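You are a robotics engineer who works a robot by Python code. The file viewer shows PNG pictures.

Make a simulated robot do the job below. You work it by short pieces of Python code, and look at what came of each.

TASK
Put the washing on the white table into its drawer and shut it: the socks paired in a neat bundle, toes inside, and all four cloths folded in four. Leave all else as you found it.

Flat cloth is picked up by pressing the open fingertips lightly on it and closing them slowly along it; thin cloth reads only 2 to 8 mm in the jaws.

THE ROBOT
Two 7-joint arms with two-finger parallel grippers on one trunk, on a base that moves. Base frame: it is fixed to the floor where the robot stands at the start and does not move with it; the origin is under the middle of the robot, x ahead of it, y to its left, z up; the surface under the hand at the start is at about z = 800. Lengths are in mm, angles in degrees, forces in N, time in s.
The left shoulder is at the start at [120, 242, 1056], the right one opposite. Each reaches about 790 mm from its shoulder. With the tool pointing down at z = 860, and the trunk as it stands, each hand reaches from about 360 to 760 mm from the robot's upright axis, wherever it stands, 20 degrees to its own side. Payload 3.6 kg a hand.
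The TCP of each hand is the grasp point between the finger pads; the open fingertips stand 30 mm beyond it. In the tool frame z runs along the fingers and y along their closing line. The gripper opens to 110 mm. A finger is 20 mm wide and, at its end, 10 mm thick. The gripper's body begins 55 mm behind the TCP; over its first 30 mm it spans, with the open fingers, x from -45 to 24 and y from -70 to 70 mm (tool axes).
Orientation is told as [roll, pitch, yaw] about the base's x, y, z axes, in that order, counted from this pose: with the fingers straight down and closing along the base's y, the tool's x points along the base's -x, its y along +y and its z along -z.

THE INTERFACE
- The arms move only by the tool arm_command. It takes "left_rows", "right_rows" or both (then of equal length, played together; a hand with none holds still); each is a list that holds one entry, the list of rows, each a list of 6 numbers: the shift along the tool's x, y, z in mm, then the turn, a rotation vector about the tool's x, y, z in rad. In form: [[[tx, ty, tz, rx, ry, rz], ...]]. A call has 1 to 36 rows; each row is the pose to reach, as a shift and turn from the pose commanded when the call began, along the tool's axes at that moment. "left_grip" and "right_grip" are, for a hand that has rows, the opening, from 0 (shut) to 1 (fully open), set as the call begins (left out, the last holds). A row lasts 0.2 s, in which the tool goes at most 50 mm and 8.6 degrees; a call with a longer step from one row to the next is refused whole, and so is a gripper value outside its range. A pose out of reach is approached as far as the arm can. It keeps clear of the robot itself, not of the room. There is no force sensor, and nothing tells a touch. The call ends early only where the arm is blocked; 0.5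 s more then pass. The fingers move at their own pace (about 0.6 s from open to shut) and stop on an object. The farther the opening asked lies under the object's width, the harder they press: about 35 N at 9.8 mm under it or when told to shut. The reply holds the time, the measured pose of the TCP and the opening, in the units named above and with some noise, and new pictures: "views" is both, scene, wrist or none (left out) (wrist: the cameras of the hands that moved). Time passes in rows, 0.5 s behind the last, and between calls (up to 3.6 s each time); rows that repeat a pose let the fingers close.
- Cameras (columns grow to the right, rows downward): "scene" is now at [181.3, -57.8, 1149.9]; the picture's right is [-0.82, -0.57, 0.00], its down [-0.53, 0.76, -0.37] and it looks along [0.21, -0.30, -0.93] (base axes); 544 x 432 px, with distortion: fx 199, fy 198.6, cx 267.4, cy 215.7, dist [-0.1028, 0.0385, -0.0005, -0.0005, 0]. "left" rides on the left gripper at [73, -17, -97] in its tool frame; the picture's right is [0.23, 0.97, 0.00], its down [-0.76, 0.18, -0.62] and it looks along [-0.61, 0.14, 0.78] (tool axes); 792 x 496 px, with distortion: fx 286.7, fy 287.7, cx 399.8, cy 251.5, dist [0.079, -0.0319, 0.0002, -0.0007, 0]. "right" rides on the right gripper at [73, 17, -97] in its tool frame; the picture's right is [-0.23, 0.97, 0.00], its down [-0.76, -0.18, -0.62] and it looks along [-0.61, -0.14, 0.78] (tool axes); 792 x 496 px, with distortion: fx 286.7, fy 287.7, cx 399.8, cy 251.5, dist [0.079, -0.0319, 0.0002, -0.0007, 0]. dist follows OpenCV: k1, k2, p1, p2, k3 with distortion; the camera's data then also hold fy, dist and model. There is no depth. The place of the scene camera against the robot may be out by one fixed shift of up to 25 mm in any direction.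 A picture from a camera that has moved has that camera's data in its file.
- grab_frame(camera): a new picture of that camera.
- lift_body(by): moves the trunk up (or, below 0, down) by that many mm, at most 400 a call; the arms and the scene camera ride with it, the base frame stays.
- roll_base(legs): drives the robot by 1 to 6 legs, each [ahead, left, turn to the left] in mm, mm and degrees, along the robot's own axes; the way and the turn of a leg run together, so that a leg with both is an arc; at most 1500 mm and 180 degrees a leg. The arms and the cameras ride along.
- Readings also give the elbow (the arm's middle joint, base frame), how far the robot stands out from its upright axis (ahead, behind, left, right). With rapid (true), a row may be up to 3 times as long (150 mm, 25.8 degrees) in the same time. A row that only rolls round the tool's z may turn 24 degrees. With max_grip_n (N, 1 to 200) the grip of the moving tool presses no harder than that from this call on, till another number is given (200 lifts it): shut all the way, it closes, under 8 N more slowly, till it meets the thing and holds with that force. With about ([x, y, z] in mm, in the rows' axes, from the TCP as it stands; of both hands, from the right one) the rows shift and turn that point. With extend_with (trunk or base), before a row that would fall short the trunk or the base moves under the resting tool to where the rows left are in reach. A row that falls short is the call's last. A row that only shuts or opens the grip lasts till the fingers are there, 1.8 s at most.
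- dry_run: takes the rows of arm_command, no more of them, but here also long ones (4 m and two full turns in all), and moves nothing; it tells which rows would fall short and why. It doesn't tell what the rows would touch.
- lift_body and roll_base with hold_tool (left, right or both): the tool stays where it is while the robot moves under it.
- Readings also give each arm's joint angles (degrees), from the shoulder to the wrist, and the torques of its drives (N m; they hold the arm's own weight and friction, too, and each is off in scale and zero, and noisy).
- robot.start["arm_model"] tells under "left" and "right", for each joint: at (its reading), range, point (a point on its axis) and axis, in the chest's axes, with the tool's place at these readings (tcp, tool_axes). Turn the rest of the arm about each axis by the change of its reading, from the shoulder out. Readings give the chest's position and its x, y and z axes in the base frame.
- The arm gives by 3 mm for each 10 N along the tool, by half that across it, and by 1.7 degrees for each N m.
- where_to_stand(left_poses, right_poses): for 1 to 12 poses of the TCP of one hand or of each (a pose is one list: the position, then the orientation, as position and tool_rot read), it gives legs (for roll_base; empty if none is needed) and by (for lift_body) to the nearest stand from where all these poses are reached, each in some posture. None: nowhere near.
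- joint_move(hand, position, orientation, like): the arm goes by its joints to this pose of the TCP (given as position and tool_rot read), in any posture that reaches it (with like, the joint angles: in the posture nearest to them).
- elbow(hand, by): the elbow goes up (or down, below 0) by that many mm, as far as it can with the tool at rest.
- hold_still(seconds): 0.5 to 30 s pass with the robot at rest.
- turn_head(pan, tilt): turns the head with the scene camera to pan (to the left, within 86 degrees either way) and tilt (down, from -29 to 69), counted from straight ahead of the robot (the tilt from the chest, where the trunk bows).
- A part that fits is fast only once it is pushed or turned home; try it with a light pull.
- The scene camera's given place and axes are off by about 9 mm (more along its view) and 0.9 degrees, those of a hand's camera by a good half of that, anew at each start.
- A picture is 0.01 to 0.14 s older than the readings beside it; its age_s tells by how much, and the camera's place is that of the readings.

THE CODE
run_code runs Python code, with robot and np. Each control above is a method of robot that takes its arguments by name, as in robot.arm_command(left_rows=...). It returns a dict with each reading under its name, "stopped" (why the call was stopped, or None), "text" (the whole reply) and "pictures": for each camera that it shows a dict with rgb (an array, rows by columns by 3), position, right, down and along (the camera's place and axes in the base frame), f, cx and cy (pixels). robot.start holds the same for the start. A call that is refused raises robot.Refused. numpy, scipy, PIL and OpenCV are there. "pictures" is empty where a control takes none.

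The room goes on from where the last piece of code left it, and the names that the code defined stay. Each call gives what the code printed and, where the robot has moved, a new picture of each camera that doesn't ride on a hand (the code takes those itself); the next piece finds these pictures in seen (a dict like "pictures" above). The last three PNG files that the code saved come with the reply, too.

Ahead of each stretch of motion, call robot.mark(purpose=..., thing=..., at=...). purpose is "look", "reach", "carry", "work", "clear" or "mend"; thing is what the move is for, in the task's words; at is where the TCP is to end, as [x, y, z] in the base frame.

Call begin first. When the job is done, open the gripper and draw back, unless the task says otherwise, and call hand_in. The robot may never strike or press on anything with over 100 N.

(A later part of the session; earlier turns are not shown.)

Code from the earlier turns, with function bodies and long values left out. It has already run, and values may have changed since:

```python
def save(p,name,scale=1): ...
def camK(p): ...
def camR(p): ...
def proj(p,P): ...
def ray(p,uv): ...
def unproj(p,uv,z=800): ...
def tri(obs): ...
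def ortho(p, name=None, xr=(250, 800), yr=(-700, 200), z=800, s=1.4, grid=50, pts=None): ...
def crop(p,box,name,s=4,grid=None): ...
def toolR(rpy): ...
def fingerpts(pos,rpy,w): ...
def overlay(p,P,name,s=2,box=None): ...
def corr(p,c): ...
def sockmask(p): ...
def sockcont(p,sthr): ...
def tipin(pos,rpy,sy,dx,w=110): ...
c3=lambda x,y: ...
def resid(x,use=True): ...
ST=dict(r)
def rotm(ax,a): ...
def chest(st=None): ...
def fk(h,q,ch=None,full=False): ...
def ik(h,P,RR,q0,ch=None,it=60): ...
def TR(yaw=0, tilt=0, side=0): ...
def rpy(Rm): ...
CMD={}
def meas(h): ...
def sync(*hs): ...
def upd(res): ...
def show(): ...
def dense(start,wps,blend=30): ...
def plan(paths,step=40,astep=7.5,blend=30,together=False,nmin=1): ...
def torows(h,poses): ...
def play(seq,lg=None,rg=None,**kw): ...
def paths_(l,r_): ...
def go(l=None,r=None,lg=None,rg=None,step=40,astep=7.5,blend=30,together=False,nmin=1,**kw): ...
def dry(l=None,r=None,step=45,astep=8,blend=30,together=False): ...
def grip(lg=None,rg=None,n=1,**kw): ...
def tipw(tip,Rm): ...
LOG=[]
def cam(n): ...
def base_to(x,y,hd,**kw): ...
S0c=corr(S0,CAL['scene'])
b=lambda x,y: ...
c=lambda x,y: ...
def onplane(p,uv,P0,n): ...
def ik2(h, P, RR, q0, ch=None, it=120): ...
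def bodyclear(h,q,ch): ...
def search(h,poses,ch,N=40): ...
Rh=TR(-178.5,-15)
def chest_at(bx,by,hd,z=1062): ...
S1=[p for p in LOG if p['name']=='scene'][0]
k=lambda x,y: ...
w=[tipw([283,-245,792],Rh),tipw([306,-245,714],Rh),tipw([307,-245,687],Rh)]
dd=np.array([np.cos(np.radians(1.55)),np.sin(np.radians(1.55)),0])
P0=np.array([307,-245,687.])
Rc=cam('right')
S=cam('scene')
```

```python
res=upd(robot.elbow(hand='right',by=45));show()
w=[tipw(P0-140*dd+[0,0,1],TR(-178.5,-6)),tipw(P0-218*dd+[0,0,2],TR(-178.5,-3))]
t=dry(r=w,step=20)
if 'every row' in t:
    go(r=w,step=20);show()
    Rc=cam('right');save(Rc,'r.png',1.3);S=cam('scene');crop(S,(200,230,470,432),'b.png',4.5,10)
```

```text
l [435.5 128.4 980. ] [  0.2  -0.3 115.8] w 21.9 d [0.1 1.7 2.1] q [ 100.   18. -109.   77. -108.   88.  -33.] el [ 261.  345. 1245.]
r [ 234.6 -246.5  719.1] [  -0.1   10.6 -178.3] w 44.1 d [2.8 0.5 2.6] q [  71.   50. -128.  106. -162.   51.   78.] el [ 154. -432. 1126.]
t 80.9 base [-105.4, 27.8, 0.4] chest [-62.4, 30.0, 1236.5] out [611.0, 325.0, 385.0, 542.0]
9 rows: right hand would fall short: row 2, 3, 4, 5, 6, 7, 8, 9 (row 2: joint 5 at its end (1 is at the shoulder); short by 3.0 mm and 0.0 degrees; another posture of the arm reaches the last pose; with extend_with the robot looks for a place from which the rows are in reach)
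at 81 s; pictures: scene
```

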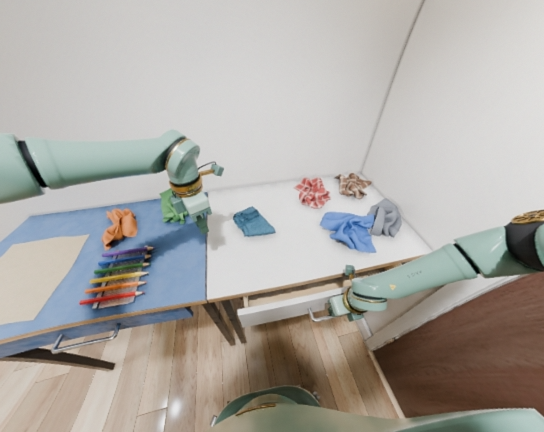

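```python
qr=ST['right_joint angles']
for y in(-250,-272):
  for th in(-4,0,4):
    for sd in(-15,0,15):
        Rm=TR(-178.5,th,sd);P,_=tipw([89,y,689],Rm)
        q,e=ik2('right',P,Rm,qr,None,80);print(y,th,sd,Rm[:,2],q.round(),round(e,1))
```

```text
-250 -4 -15 [ 0.1  0.3 -1. ] [  -4.   67.  -55.  116. -157.   46.   42.] 0.0
-250 -4 0 [ 0.1  0.  -1. ] [  53.   60. -122.  122. -164.   65.   77.] 75.2
-250 -4 15 [ 0.1 -0.3 -1. ] [  73.   31. -147.  120. -164.   78.  103.] 44.8
-250 0 -15 [-0.   0.3 -1. ] [  20.   69.  -80.  115. -152.   44.   47.] 0.0
-250 0 0 [ 0.  0. -1.] [  50.   60. -117.  120. -164.   64.   70.] 38.3
-250 0 15 [ 0.  -0.3 -1. ] [  72.   34. -147.  119. -164.   76.   97.] 25.5
-250 4 -15 [-0.1  0.3 -1. ] [  33.   69.  -94.  114. -145.   44.   46.] 0.0
-250 4 0 [-0.1 -0.  -1. ] [  48.   60. -112.  118. -164.   65.   63.] 4.3
-250 4 15 [-0.1 -0.3 -1. ] [  68.   40. -139.  117. -164.   78.   84.] 10.2
-272 -4 -15 [ 0.1  0.3 -1. ] [   0.   71.  -60.  115. -153.   40.   43.] 0.0
-272 -4 0 [ 0.1  0.  -1. ] [  43.   65. -111.  121. -164.   62.   70.] 65.8
-272 -4 15 [ 0.1 -0.3 -1. ] [  73.   36. -147.  120. -164.   77.  100.] 52.4
-272 0 -15 [-0.   0.3 -1. ] [  23.   72.  -84.  114. -147.   39.   46.] 0.0
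-272 0 0 [ 0.  0. -1.] [  43.   65. -108.  119. -164.   62.   64.] 30.2
-272 0 15 [ 0.  -0.3 -1. ] [  72.   39. -147.  119. -164.   74.   94.] 33.6
-272 4 -15 [-0.1  0.3 -1. ] [  35.   71.  -96.  112. -140.   40.   42.] 0.0
-272 4 0 [-0.1 -0.  -1. ] [  44.   64. -107.  117. -163.   63.   58.] 0.0
-272 4 15 [-0.1 -0.3 -1. ] [  68.   45. -139.  117. -164.   76.   81.] 15.4
at 81 s; pictures: none, as the robot has not moved
```

```python
robot.mark(purpose="work", thing="drawer", at=[85,-250,719])
res=upd(robot.roll_base(legs=[[-148,-3,0]]));print(res['text'][-300:]);sync();show()
Rc=cam('right');save(Rc,'r.png',1.3);S=cam('scene');crop(S,(180,190,450,400),'b.png',4.5,10)
```

```text
.2, -438.6, 1125.5]
trunk travel left (down, up): [-350.0, 413.0]
robot x, y, heading: [-250.3, 24.0, 0.3]
stands out: [612.0, 325.0, 385.0, 543.0]
chest position: [-210.5, 26.5, 1236.9]
chest axes: [[0.9941, 0.006, -0.1086], [-0.006, 1.0, 0.0], [0.1086, 0.0007, 0.9941]]
head pan, tilt: [-9.9, 45.0]
l [287.7 121.6 978.5] [  0.3  -0.3 115.6] w 21.9 d [0. 0. 0.] q [ 100.   18. -109.   77. -108.   88.  -33.] el [ 111.  339. 1243.]
r [  82.5 -253.9  717.6] [   0.    10.2 -178.5] w 44.1 d [0. 0. 0.] q [  71.   50. -129.  106. -162.   51.   78.] el [  -2. -439. 1126.]
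t 82.3 base [-250.3, 24.0, 0.3] chest [-210.5, 26.5, 1236.9] out [612.0, 325.0, 385.0, 543.0]
at 82 s; pictures: scene, r.png, b.png
```

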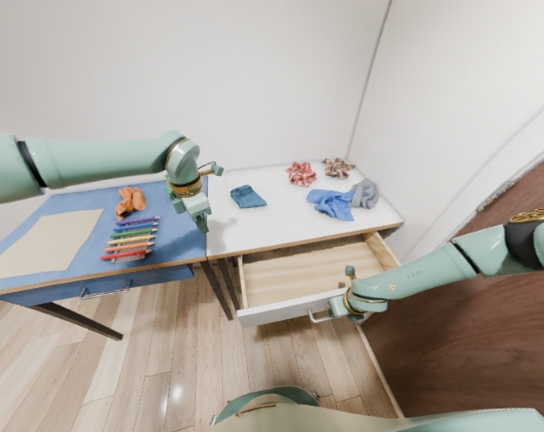

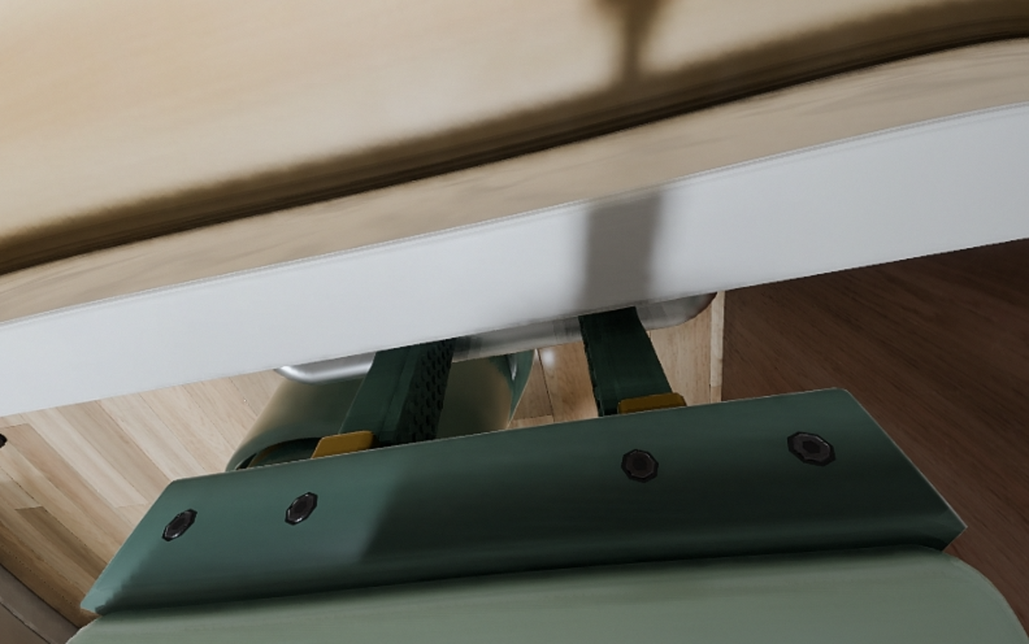

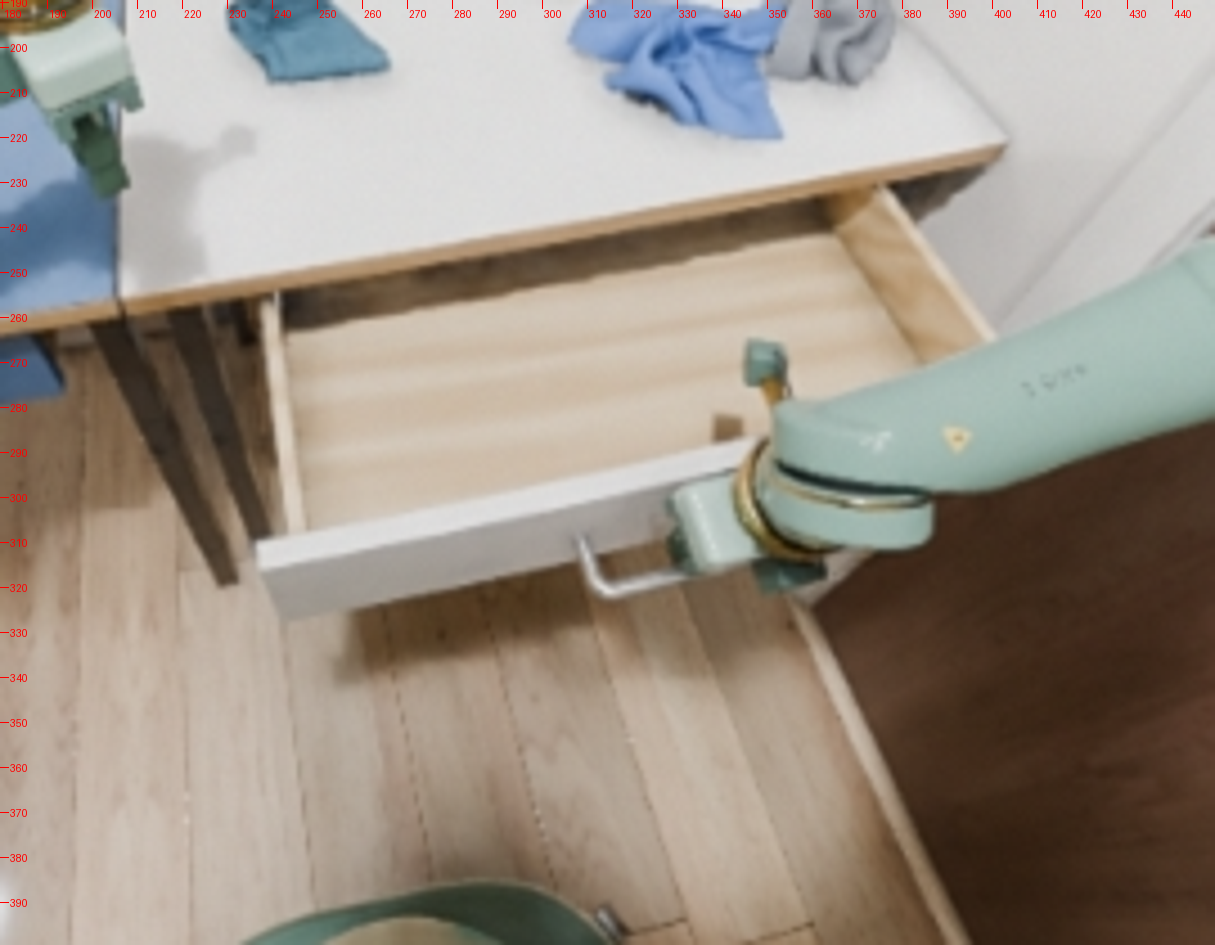

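```python
robot.mark(purpose="clear", thing="drawer handle", at=[230,-250,950])
w=[tipw([89,-254,725],TR(-178.5,-4)),tipw([89,-254,805],TR(-178.5,4)),([230,-250,950],TR(-150,0))]
t=dry(r=w,step=[15,30,40],blend=20)
if 'every row' in t:
    go(r=w,step=[15,30,40],blend=20);show()
    Rc=cam('right');save(Rc,'r.png',1.5);S=cam('scene');Lc=cam('left');save(Lc,'l.png',1.5)
```

```text
11 rows: every row is in reach
l [286.  122.1 979.6] [  0.2  -0.2 115.6] w 21.9 d [-1.7  0.5  1.1] q [ 100.   18. -109.   77. -108.   88.  -33.] el [ 112.  339. 1246.]
r [ 228.  -250.9  951.4] [   0.     0.  -149.8] w 44.1 d [-2.  -0.9  1.4] q [ 106.   49. -120.  100. -110.   78.   -3.] el [  34. -433. 1254.]
t 84.9 base [-249.9, 24.0, 0.4] chest [-211.5, 25.8, 1237.1] out [610.0, 325.0, 385.0, 537.0]
at 85 s; pictures: scene, r.png, l.png
```

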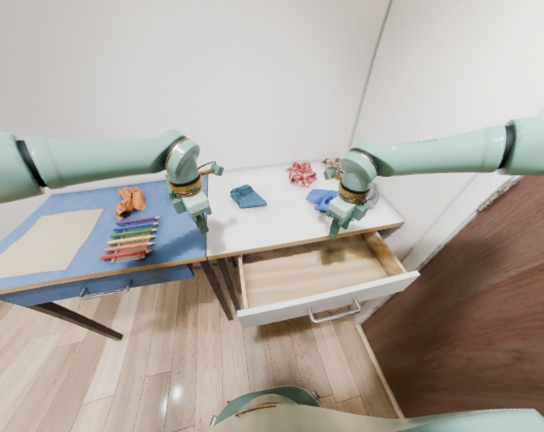

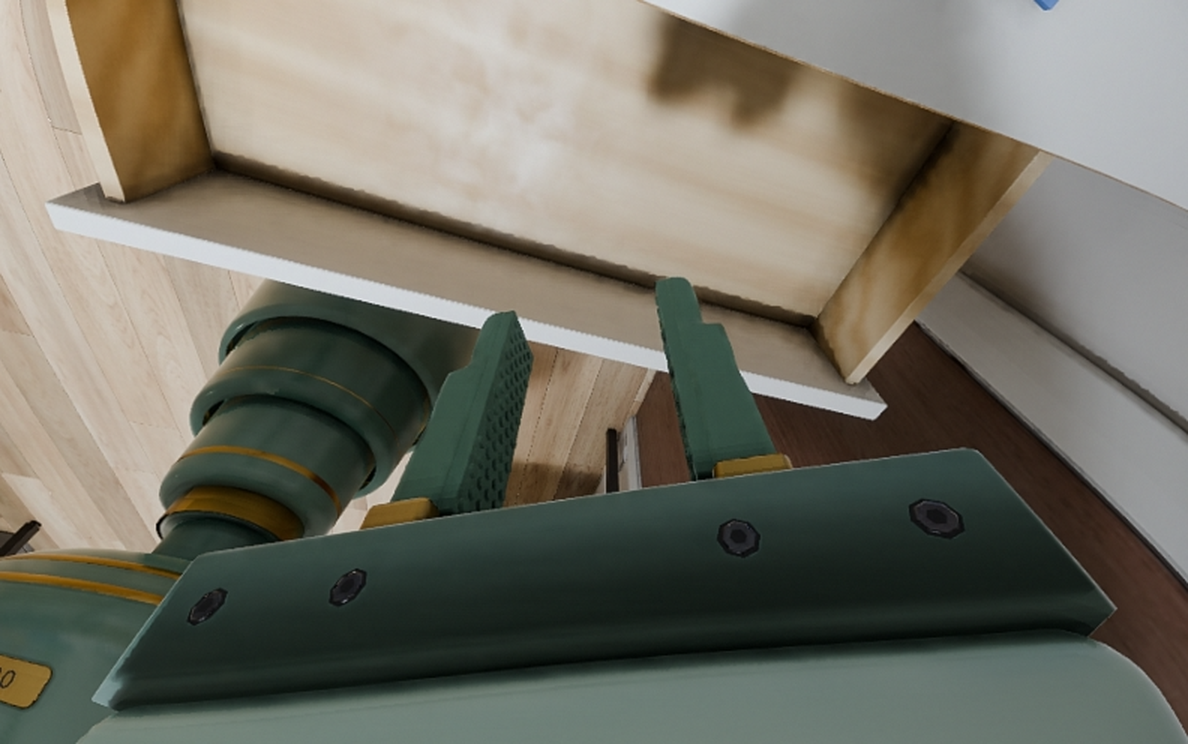

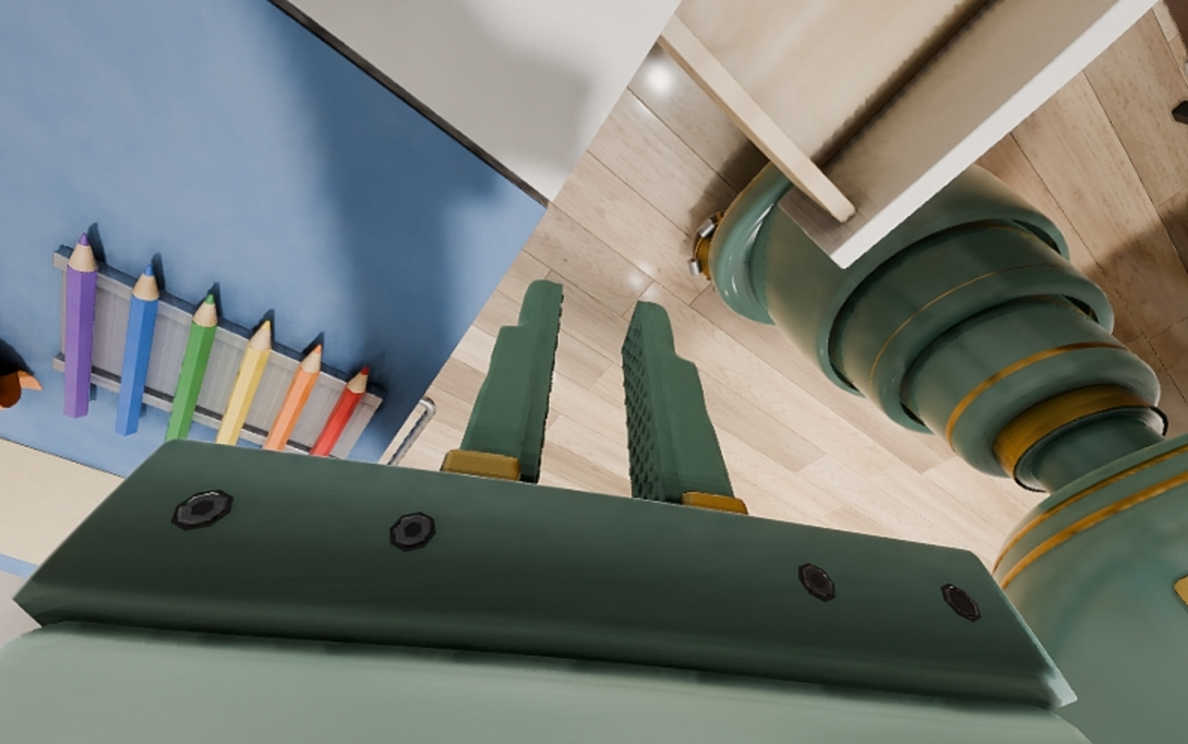

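```python
k=lambda x,y:(x/1.5-.5,y/1.5-.5)
print('panel outer left',tri([(Rc,k(55,227)),(Lc,k(843,268))]))
print('panel inner left',tri([(Rc,k(47,203)),(Lc,k(830,256))]))
print('side top front',tri([(Rc,k(127,201)),(Lc,k(855,211))]))
X,_=tri([(Rc,k(47,203)),(Lc,k(830,256))])
print('panel right',unproj(Rc,[k(872,419),k(887,406)],X[2]))
print('floor corners',onplane(Rc,[k(214,153),k(815,316),k(214,168),k(810,330),k(848,381)],X,dd))
cp,cR=chest();lab=cp+cR@np.array([132,0,-281]);print(lab,proj(Rc,lab)*1.5,proj(Lc,lab)*1.5)
L68=[p for p in LOG if p['name']=='left' and p['t']>67.5][0]
# label end, in chest frame, from two views
def tochest(p):
    cp,cR=chest(p['st']);q=dict(p);q['position']=cR.T@(p['position']-cp)
    for a in('right','down','along'):q[a]=cR.T@p[a]
    return q
print(tri([(tochest(L68),(951/1.3,329/1.3)),(tochest(Rc),k(47,688))]))
print(tri([(tochest(L68),(872/1.3,364/1.3)),(tochest(Lc),k(1180,592))]))
```

```text
panel outer left (array([106. ,  58.9, 769.1]), [0.9440956129850222, 0.9440956129850412])
panel inner left (array([120.6,  59.4, 767.7]), [0.999065104899735, 0.99906510489975])
side top front (array([123.6,  29.6, 748.3]), [1.6084267042927174, 1.6084267042927303])
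panel right [[ 120.2 -529.9  767.7]
 [ 136.4 -531.5  767.7]]
floor corners [[ 120.8   52.9  628.9]
 [ 136.5 -527.9  623. ]
 [ 121.2   35.6  657.7]
 [ 135.9 -505.9  660.9]
 [ 135.9 -507.8  743. ]]
[-110.5   26.4  943.5] [[ 11.3 676.2]] [[1225.9  572.7]]
(array([ 136.9,  -29.2, -275.2]), [2.8268441700346694, 2.8268441700346285])
(array([ 134.2,   27.4, -281.2]), [1.744103961463271, 1.7441039614632676])
at 85 s; pictures: none, as the robot has not moved
```

```python
robot.mark(purpose="reach", thing="sock bundle", at=[570,-5,830])
res=upd(robot.lift_body(by=-172,hold_tool='both'));sync();show()
base_to(-90,20,0.5);show()
lw=[([535,0,915],TR(27,15))];rw=[([400,-330,950],TR(-80,0))]
t=dry(l=lw,r=rw)
go(l=lw,r=rw,lg=110,astep=8.2);show()
S=cam('scene');Lc=cam('left');Rc=cam('right');save(Lc,'r.png',1.3);ortho(Lc,'l.png',xr=(450,750),yr=(-150,150),z=808,s=2.8,grid=25)
```

```text
l [285.9 122.4 980.1] [  0.2  -0.2 115.6] w 21.9 d [0. 0. 0.] q [ 129.   24. -101.   92. -103.  107.  -33.] el [ 141.  374. 1168.]
r [ 228.5 -250.9  953. ] [  -0.1    0.2 -149.8] w 44.1 d [0. 0. 0.] q [ 140.   58. -116.  116. -105.  104.  -10.] el [  31. -467. 1153.]
t 88.2 base [-249.9, 24.0, 0.4] chest [-150.6, 25.5, 1064.4] out [610.0, 325.0, 412.0, 566.0]
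l [446.5 118.6 979.3] [  0.2  -0.2 115.6] w 21.9 d [0. 0. 0.] q [ 129.   24. -101.   92. -103.  107.  -33.] el [ 299.  366. 1170.]
r [ 389.4 -255.1  951.5] [  -0.1    0.1 -149.8] w 44.1 d [0. 0. 0.] q [ 140.   58. -116.  116. -106.  104.   -9.] el [ 195. -468. 1156.]
t 91.2 base [-90.8, 22.5, 0.2] chest [11.5, 21.8, 1063.4] out [610.0, 324.0, 412.0, 566.0]
13 rows: every row is in reach
l [534.2  -0.6 912.7] [  0.1 -14.8  27.2] w 110.0 d [-0.8 -0.6 -2.3] q [ 124.   -5. -112.   61. -106.   94. -118.] el [ 326.  214. 1142.]
r [ 400.8 -331.   950.9] [  0.    0.3 -79.8] w 44.1 d [ 0.8 -1.   0.9] q [ 146.   65. -124.  110. -108.  107.  -94.] el [ 157. -490. 1141.]
t 94.0 base [-90.9, 22.5, 0.2] chest [11.1, 21.6, 1063.4] out [669.0, 324.0, 300.0, 589.0]
at 94 s; pictures: scene, r.png, l.png
```

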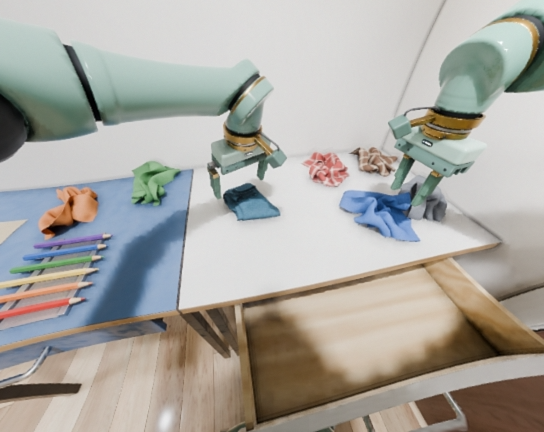

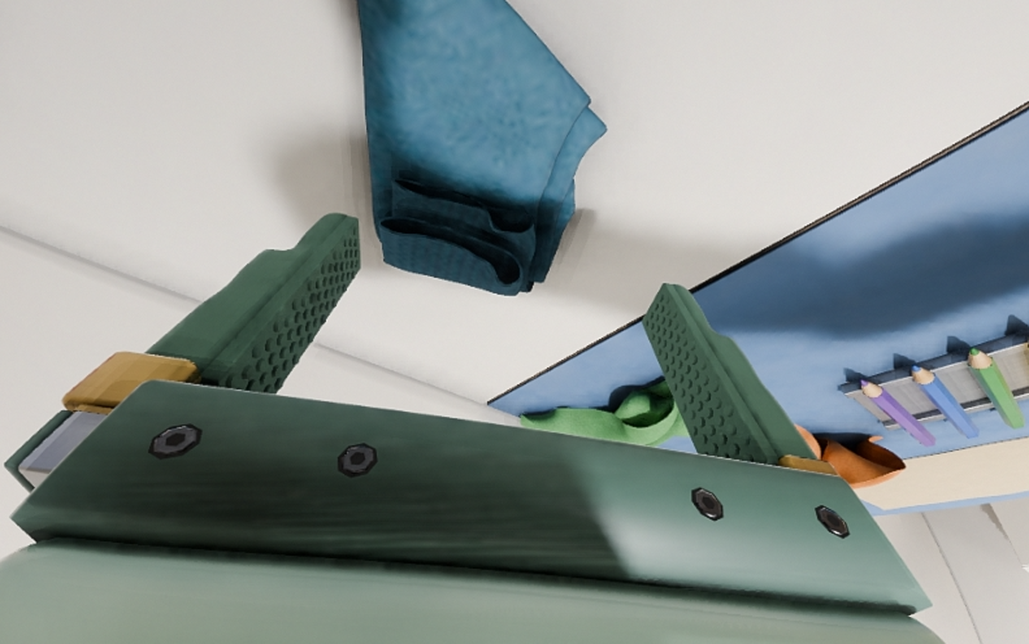

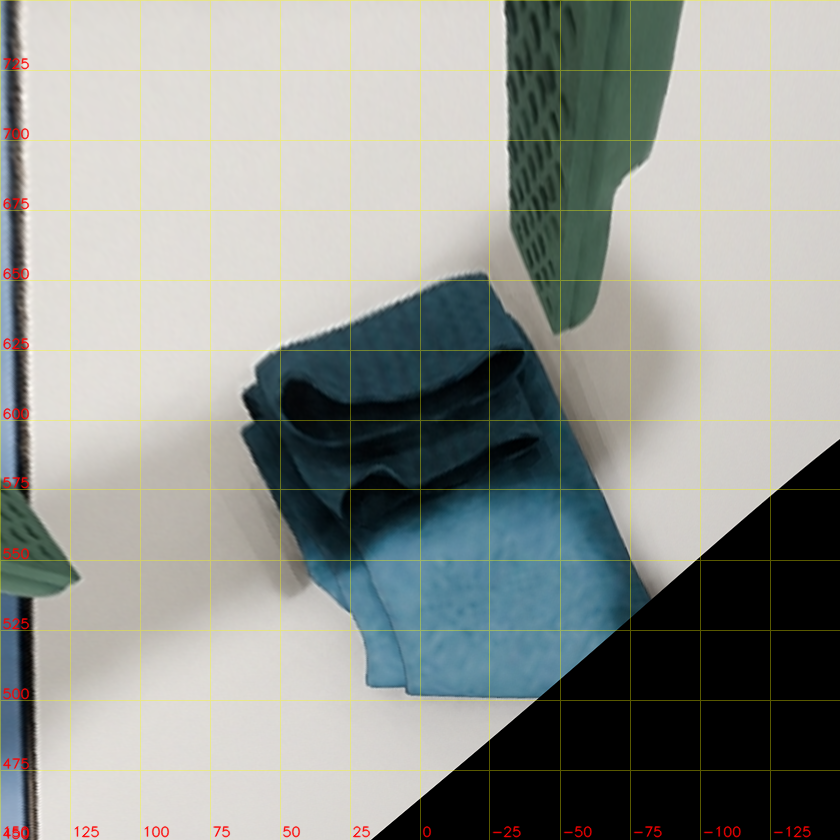

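```python
Rg=TR(25.5,20);g=np.array([589,2.5,803.2])
w=[tipw(g+[-6,-3,35],Rg),tipw(g,Rg)]
dry(l=w)
go(l=w,step=[22,12],blend=12);show()
Lc=cam('left');save(Lc,'a.png',1.1)
grip(lg=0,max_grip_n=14);show()
Lc=cam('left');save(Lc,'l.png',1.3);S=cam('scene');crop(S,(180,120,340,260),'s.png',6)
```

```text
3 rows: every row is in reach
l [580.   -3.4 830.8] [  0.  -20.1  25.5] w 109.9 d [ 0.3 -1.5 -0.6] q [ 112.  -12. -117.   45. -111.   85. -121.] el [ 327.  177. 1075.]
r [ 400.8 -331.1  950.7] [ -0.1   0.3 -80. ] w 44.1 d [ 0.8 -1.1  0.7] q [ 146.   65. -124.  110. -108.  107.  -94.] el [ 157. -490. 1141.]
t 96.0 base [-90.9, 22.5, 0.2] chest [11.1, 21.5, 1063.5] out [715.0, 324.0, 305.0, 589.0]
l [579.8  -3.4 830.8] [ -0.1 -20.1  25.4] w 22.6 d [ 0.1 -1.5 -0.6] q [ 112.  -12. -117.   46. -111.   84. -121.] el [ 327.  174. 1076.]
r [ 400.6 -331.   950.8] [ -0.1   0.3 -80. ] w 44.1 d [ 0.6 -1.   0.8] q [ 146.   65. -124.  110. -108.  107.  -94.] el [ 157. -490. 1141.]
t 100.9 base [-90.9, 22.5, 0.2] chest [10.4, 21.6, 1064.5] out [697.0, 324.0, 305.0, 589.0]
at 101 s; pictures: scene, a.png, l.png, s.png
```

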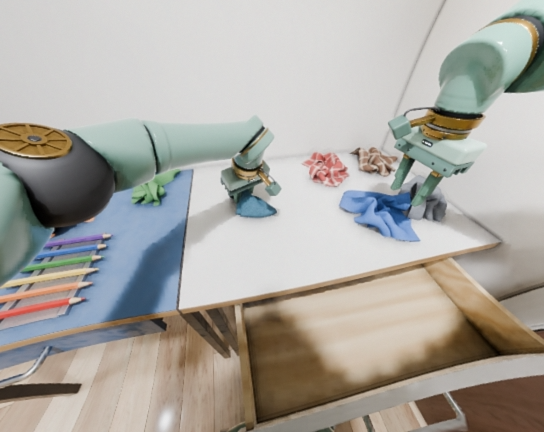

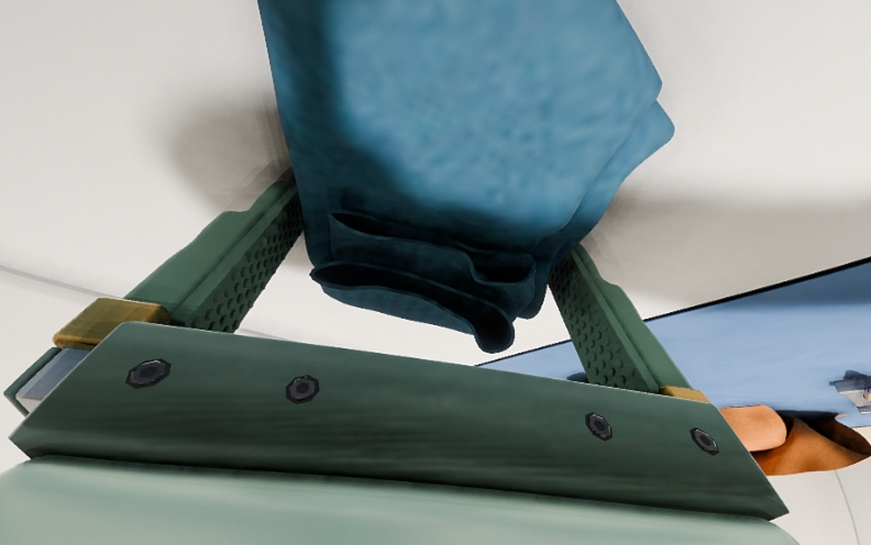

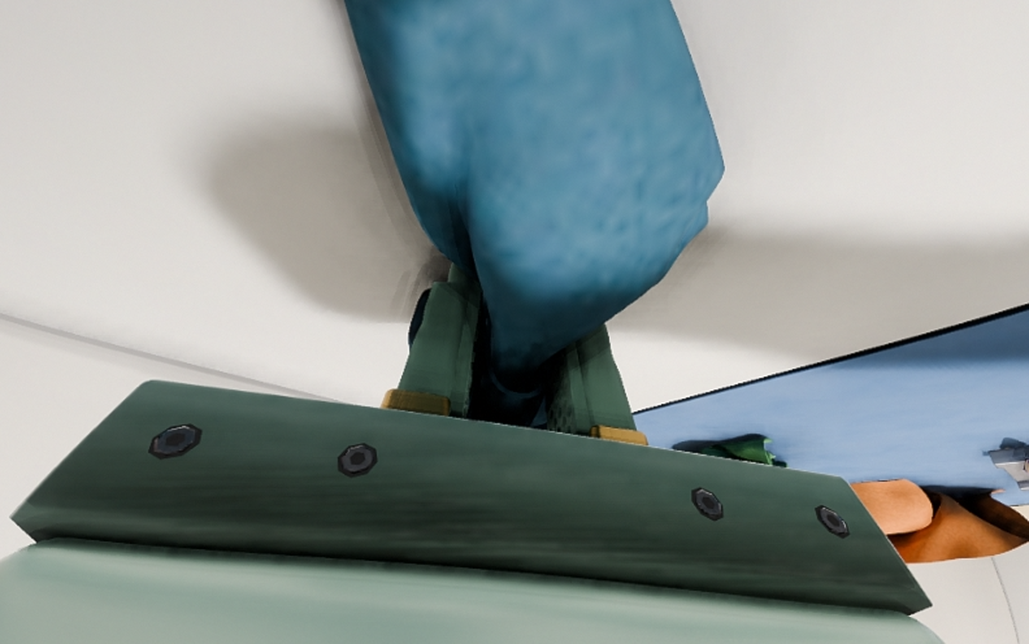

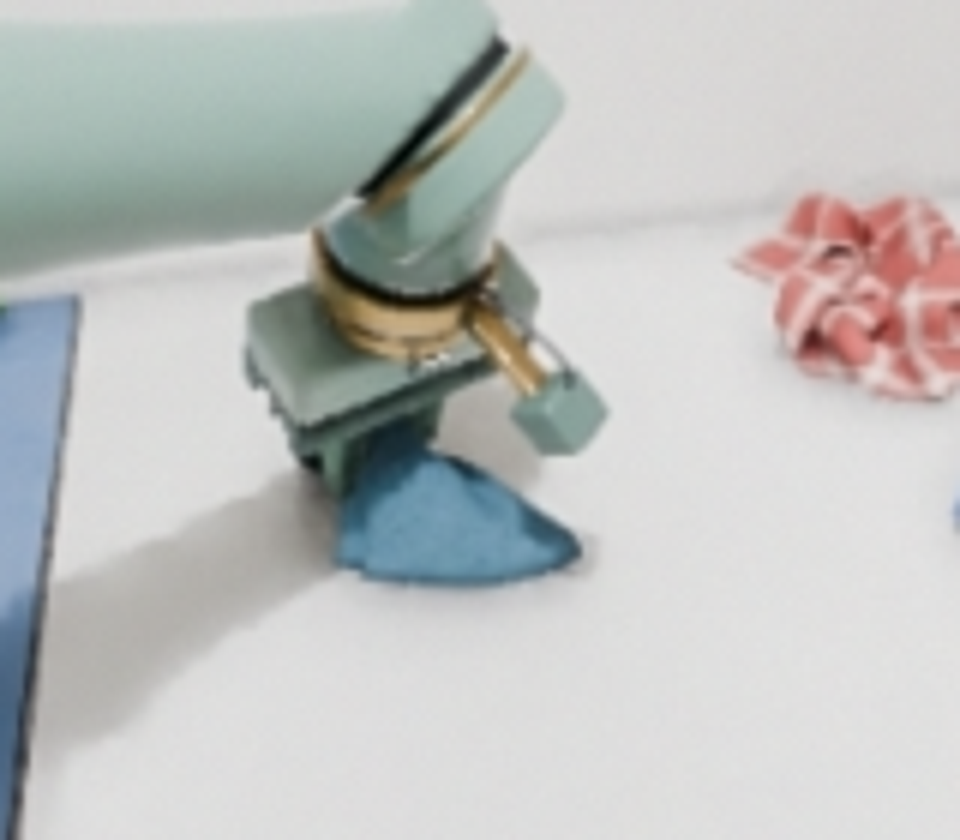

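```python
robot.mark(purpose="carry", thing="sock bundle", at=[215,-35,695])
Rp=TR(91.5,8)
w=[tipw([575,0,880],Rg),tipw([400,-10,900],TR(60,14)),tipw([218,-32,850],Rp)]
dry(l=w+[tipw([216,-32,666],Rp)])
go(l=w,step=32,blend=50);show()
Lc=cam('left');save(Lc,'l.png',1.3);S=cam('scene');save(S,'s.png',2)
```

```text
15 rows: every row is in reach
l [219.5 -35.6 878.8] [ 0.  -7.9 91.6] w 18.4 d [ 1.4  0.6 -0.9] q [ 117.   -6.  -95.  114. -112.  105.   -3.] el [ 327.  203. 1110.]
r [ 400.7 -331.   950.7] [ -0.1   0.3 -80. ] w 44.1 d [ 0.7 -1.   0.7] q [ 146.   65. -124.  110. -108.  107.  -94.] el [ 157. -490. 1141.]
t 105.3 base [-90.9, 22.5, 0.2] chest [10.6, 21.6, 1064.3] out [548.0, 324.0, 301.0, 589.0]
at 106 s; pictures: scene, l.png, s.png
```

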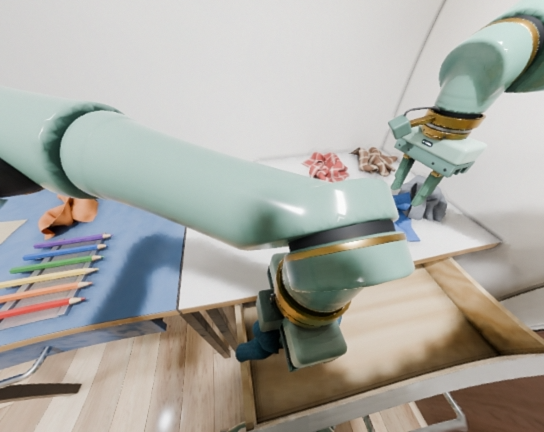

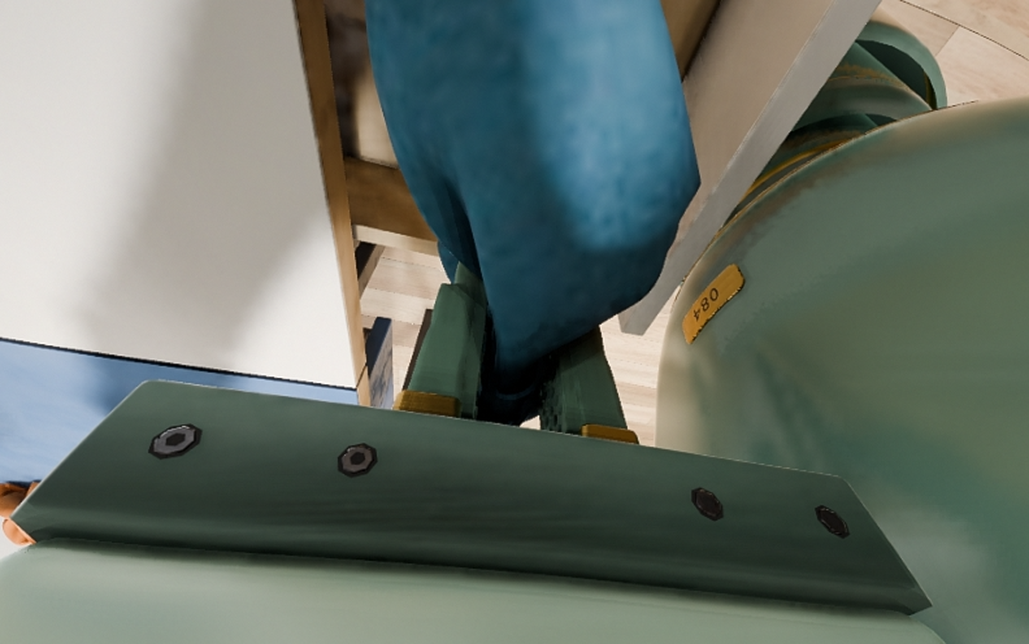

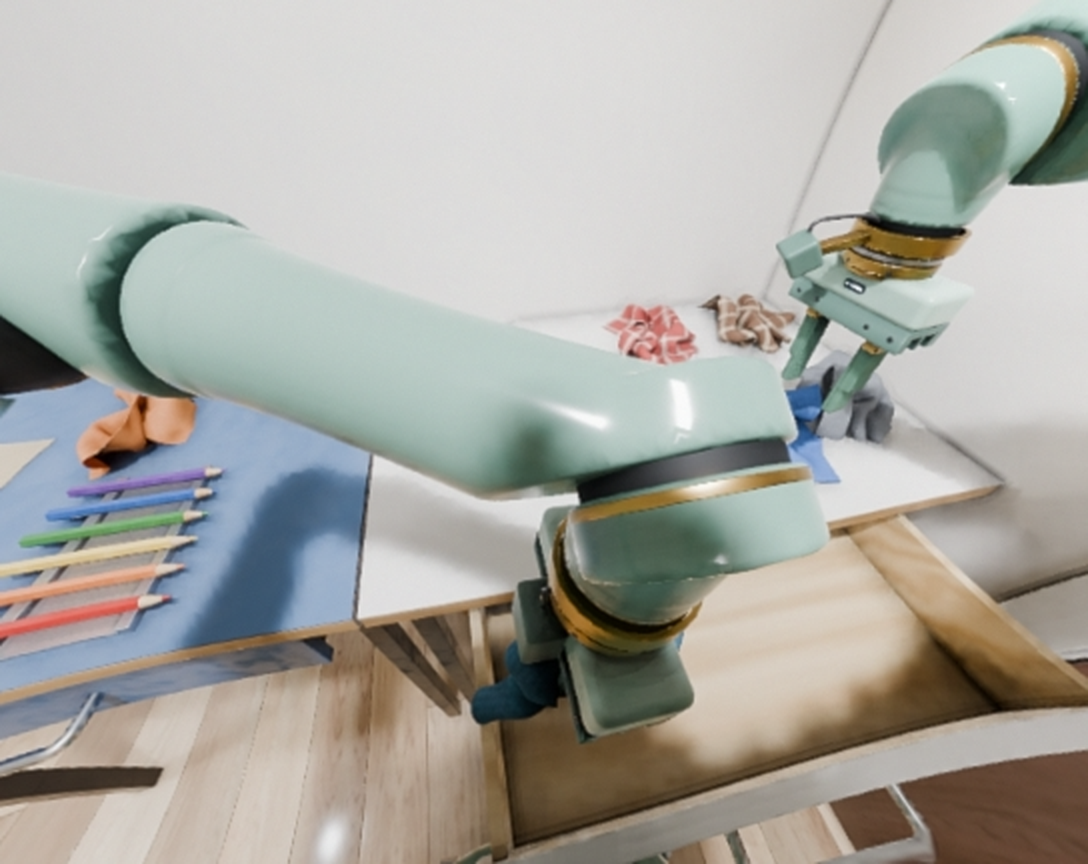

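```python
crop(S,(215,280,335,400),'a.png',8,10)
for z in(830,850,870):print(z,unproj(S,[(237,352),(255,358),(254,325)],z).ravel())
Rc=cam('right');save(Rc,'r.png',1.3)
```

```text
830 [207.2  38.  830.  195.2  12.6 830.  241.1   8.2 830. ]
850 [203.5  35.7 850.  192.3  11.8 850.  235.5   7.7 850. ]
870 [199.9  33.4 870.  189.3  11.  870.  229.8   7.2 870. ]
at 107 s; pictures: a.png, r.png
```

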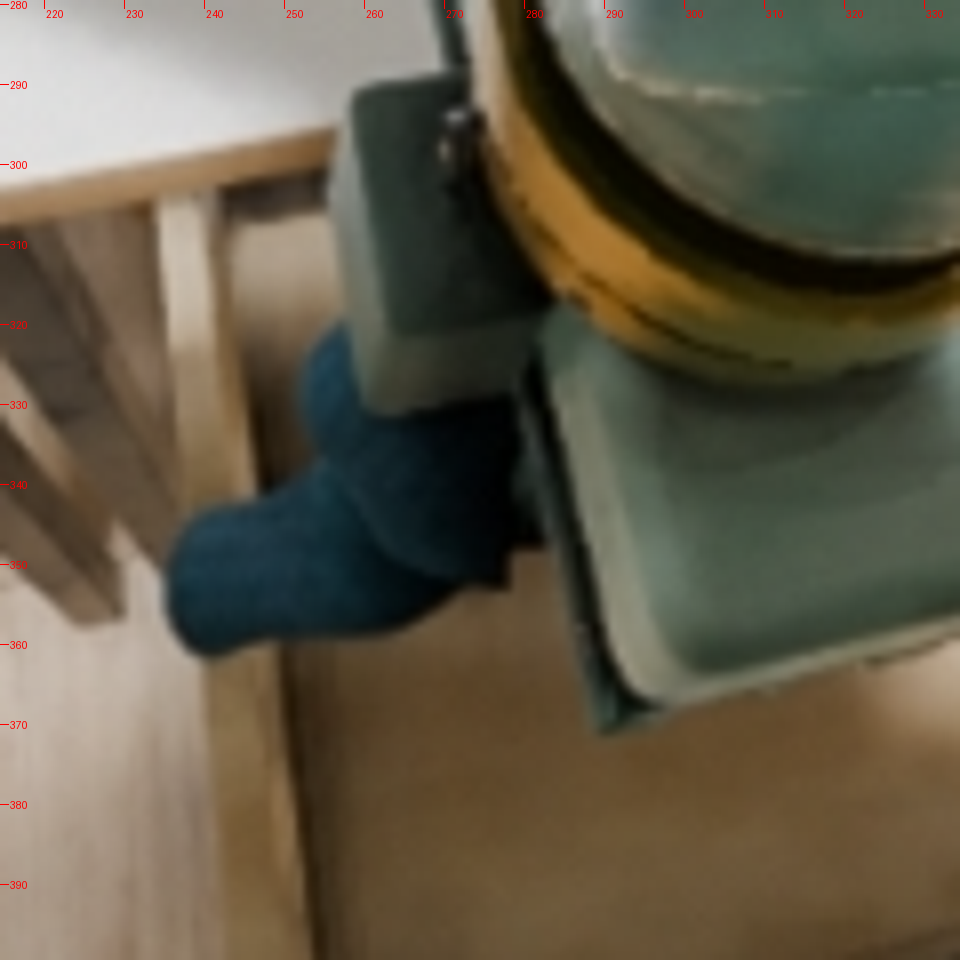

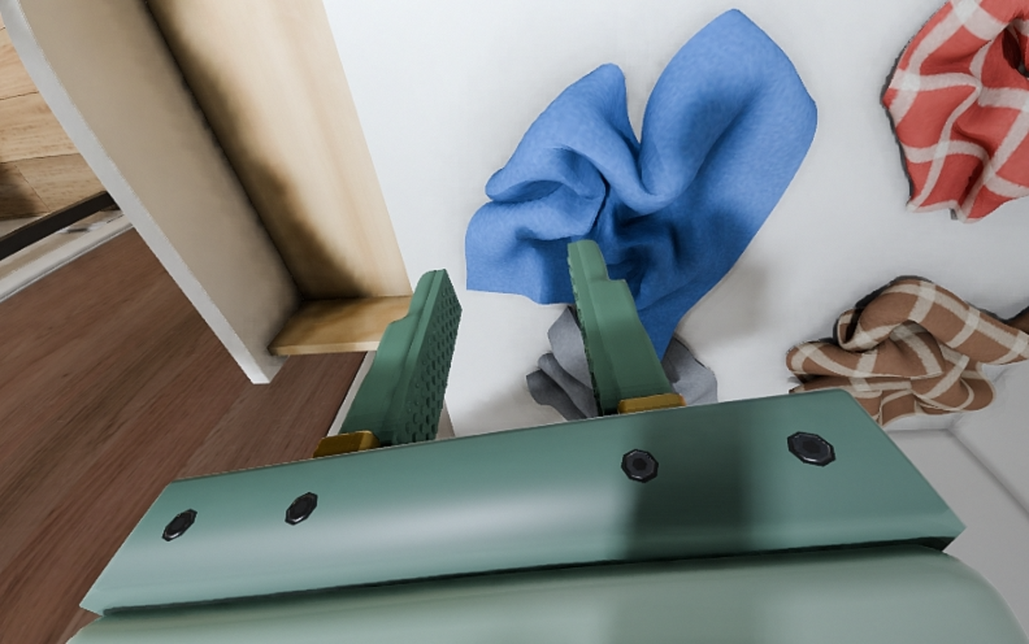

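```python
robot.mark(purpose="carry", thing="sock bundle", at=[216,-80,700])
w=[tipw([216,-76,800],Rp),tipw([216,-76,672],Rp)]
dry(l=w)
go(l=w,step=[25,22],blend=20);show()
Lc=cam('left');save(Lc,'l.png',1.3);S=cam('scene');crop(S,(215,260,375,420),'a.png',6,10)
```

```text
6 rows: every row is in reach
l [214.5 -79.4 701.4] [-0.1 -7.9 91.6] w 18.4 d [-1.6  0.8 -0.3] q [  97.  -18. -115.   95. -124.   90.    1.] el [ 311.  145. 1001.]
r [ 400.6 -331.1  950.5] [ -0.1   0.3 -80. ] w 44.1 d [ 0.6 -1.1  0.5] q [ 146.   65. -124.  110. -108.  107.  -94.] el [ 158. -493. 1142.]
t 109.2 base [-90.9, 22.5, 0.2] chest [11.1, 22.1, 1062.5] out [547.0, 324.0, 309.0, 589.0]
at 110 s; pictures: scene, l.png, a.png
```

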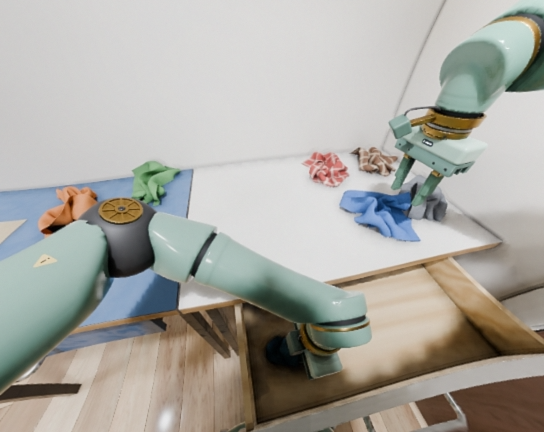

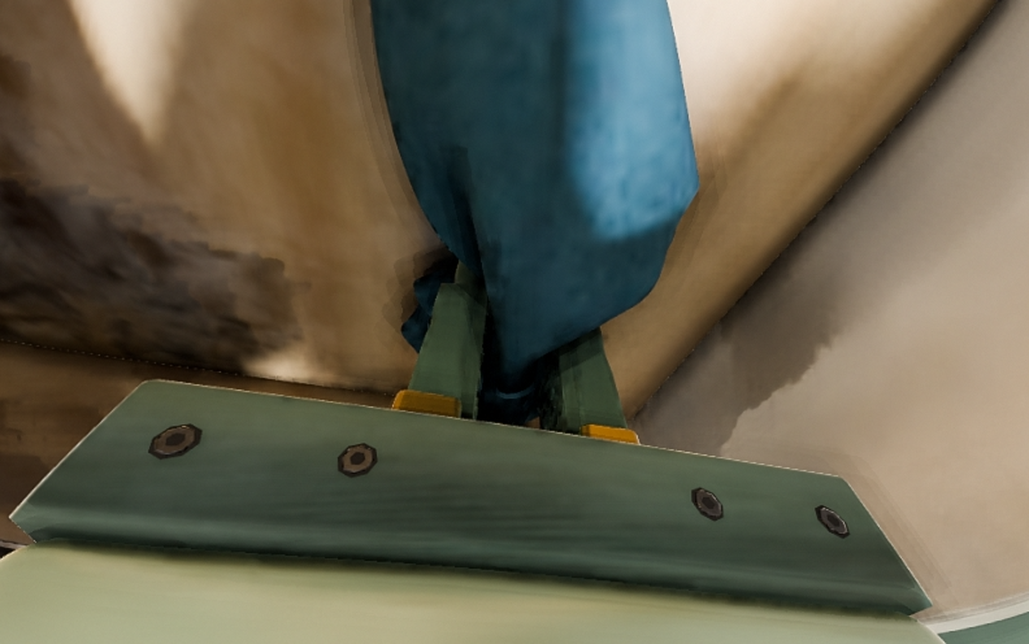

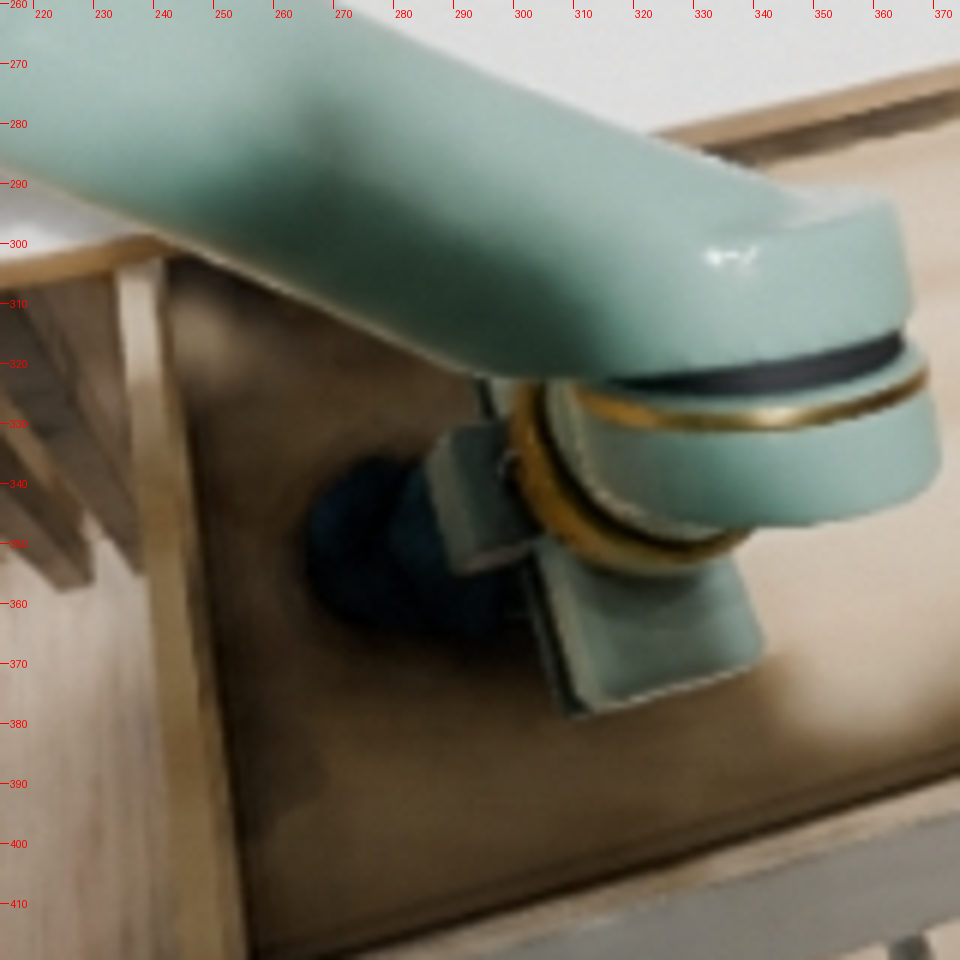

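```python
print(onplane(Lc,[(100/1.3,347/1.3),(390/1.3,390/1.3)],[125,30,0],np.array([-0.027,1,0])))
print(onplane(Lc,[(720/1.3,322/1.3),(900/1.3,108/1.3)],[121,59,0],dd))
go(l=[tipw([216,-76,667],Rp)],step=5);show()
robot.mark(purpose="clear", thing="sock bundle", at=[215,-20,830])
seq={'left':[CMD['left']]*4+plan({'left':[tipw([215,-76,740],Rp),tipw([215,-10,800],TR(91.5,0))]},step=25)['left']}
play(seq,lg=108);show()
Lc=cam('left');save(Lc,'l.png',1.3);S=cam('scene');crop(S,(215,260,375,420),'a.png',6,10)
```

```text
[[405.1  37.6 657.5]
 [263.4  33.7 658.7]]
[[ 124.5  -71.7  664.2]
 [ 126.8 -153.6  660. ]]
l [215.2 -79.2 698.9] [-0.1 -7.8 91.6] w 18.4 d [-0.9  1.   2.2] q [  97.  -18. -116.   95. -125.   90.    1.] el [306. 144. 996.]
r [ 400.5 -331.1  950.9] [ -0.1   0.3 -80. ] w 44.1 d [ 0.5 -1.1  0.9] q [ 146.   65. -124.  110. -108.  107.  -94.] el [ 158. -493. 1142.]
t 111.7 base [-90.9, 22.5, 0.2] chest [10.9, 22.1, 1062.6] out [547.0, 324.0, 309.0, 589.0]
l [216.2 -10.5 828.9] [-0.2 -0.2 91.3] w 108.1 d [ 1.2 -0.5 -1.1] q [ 111.    1. -101.  124. -120.   94.    5.] el [ 339.  244. 1079.]
r [ 400.7 -331.3  950.6] [ -0.1   0.3 -80. ] w 44.1 d [ 0.7 -1.3  0.6] q [ 146.   65. -124.  110. -108.  107.  -94.] el [ 158. -493. 1142.]
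t 115.2 base [-90.9, 22.5, 0.2] chest [11.3, 21.9, 1062.5] out [548.0, 324.0, 299.0, 590.0]
at 115 s; pictures: scene, l.png, a.png
```

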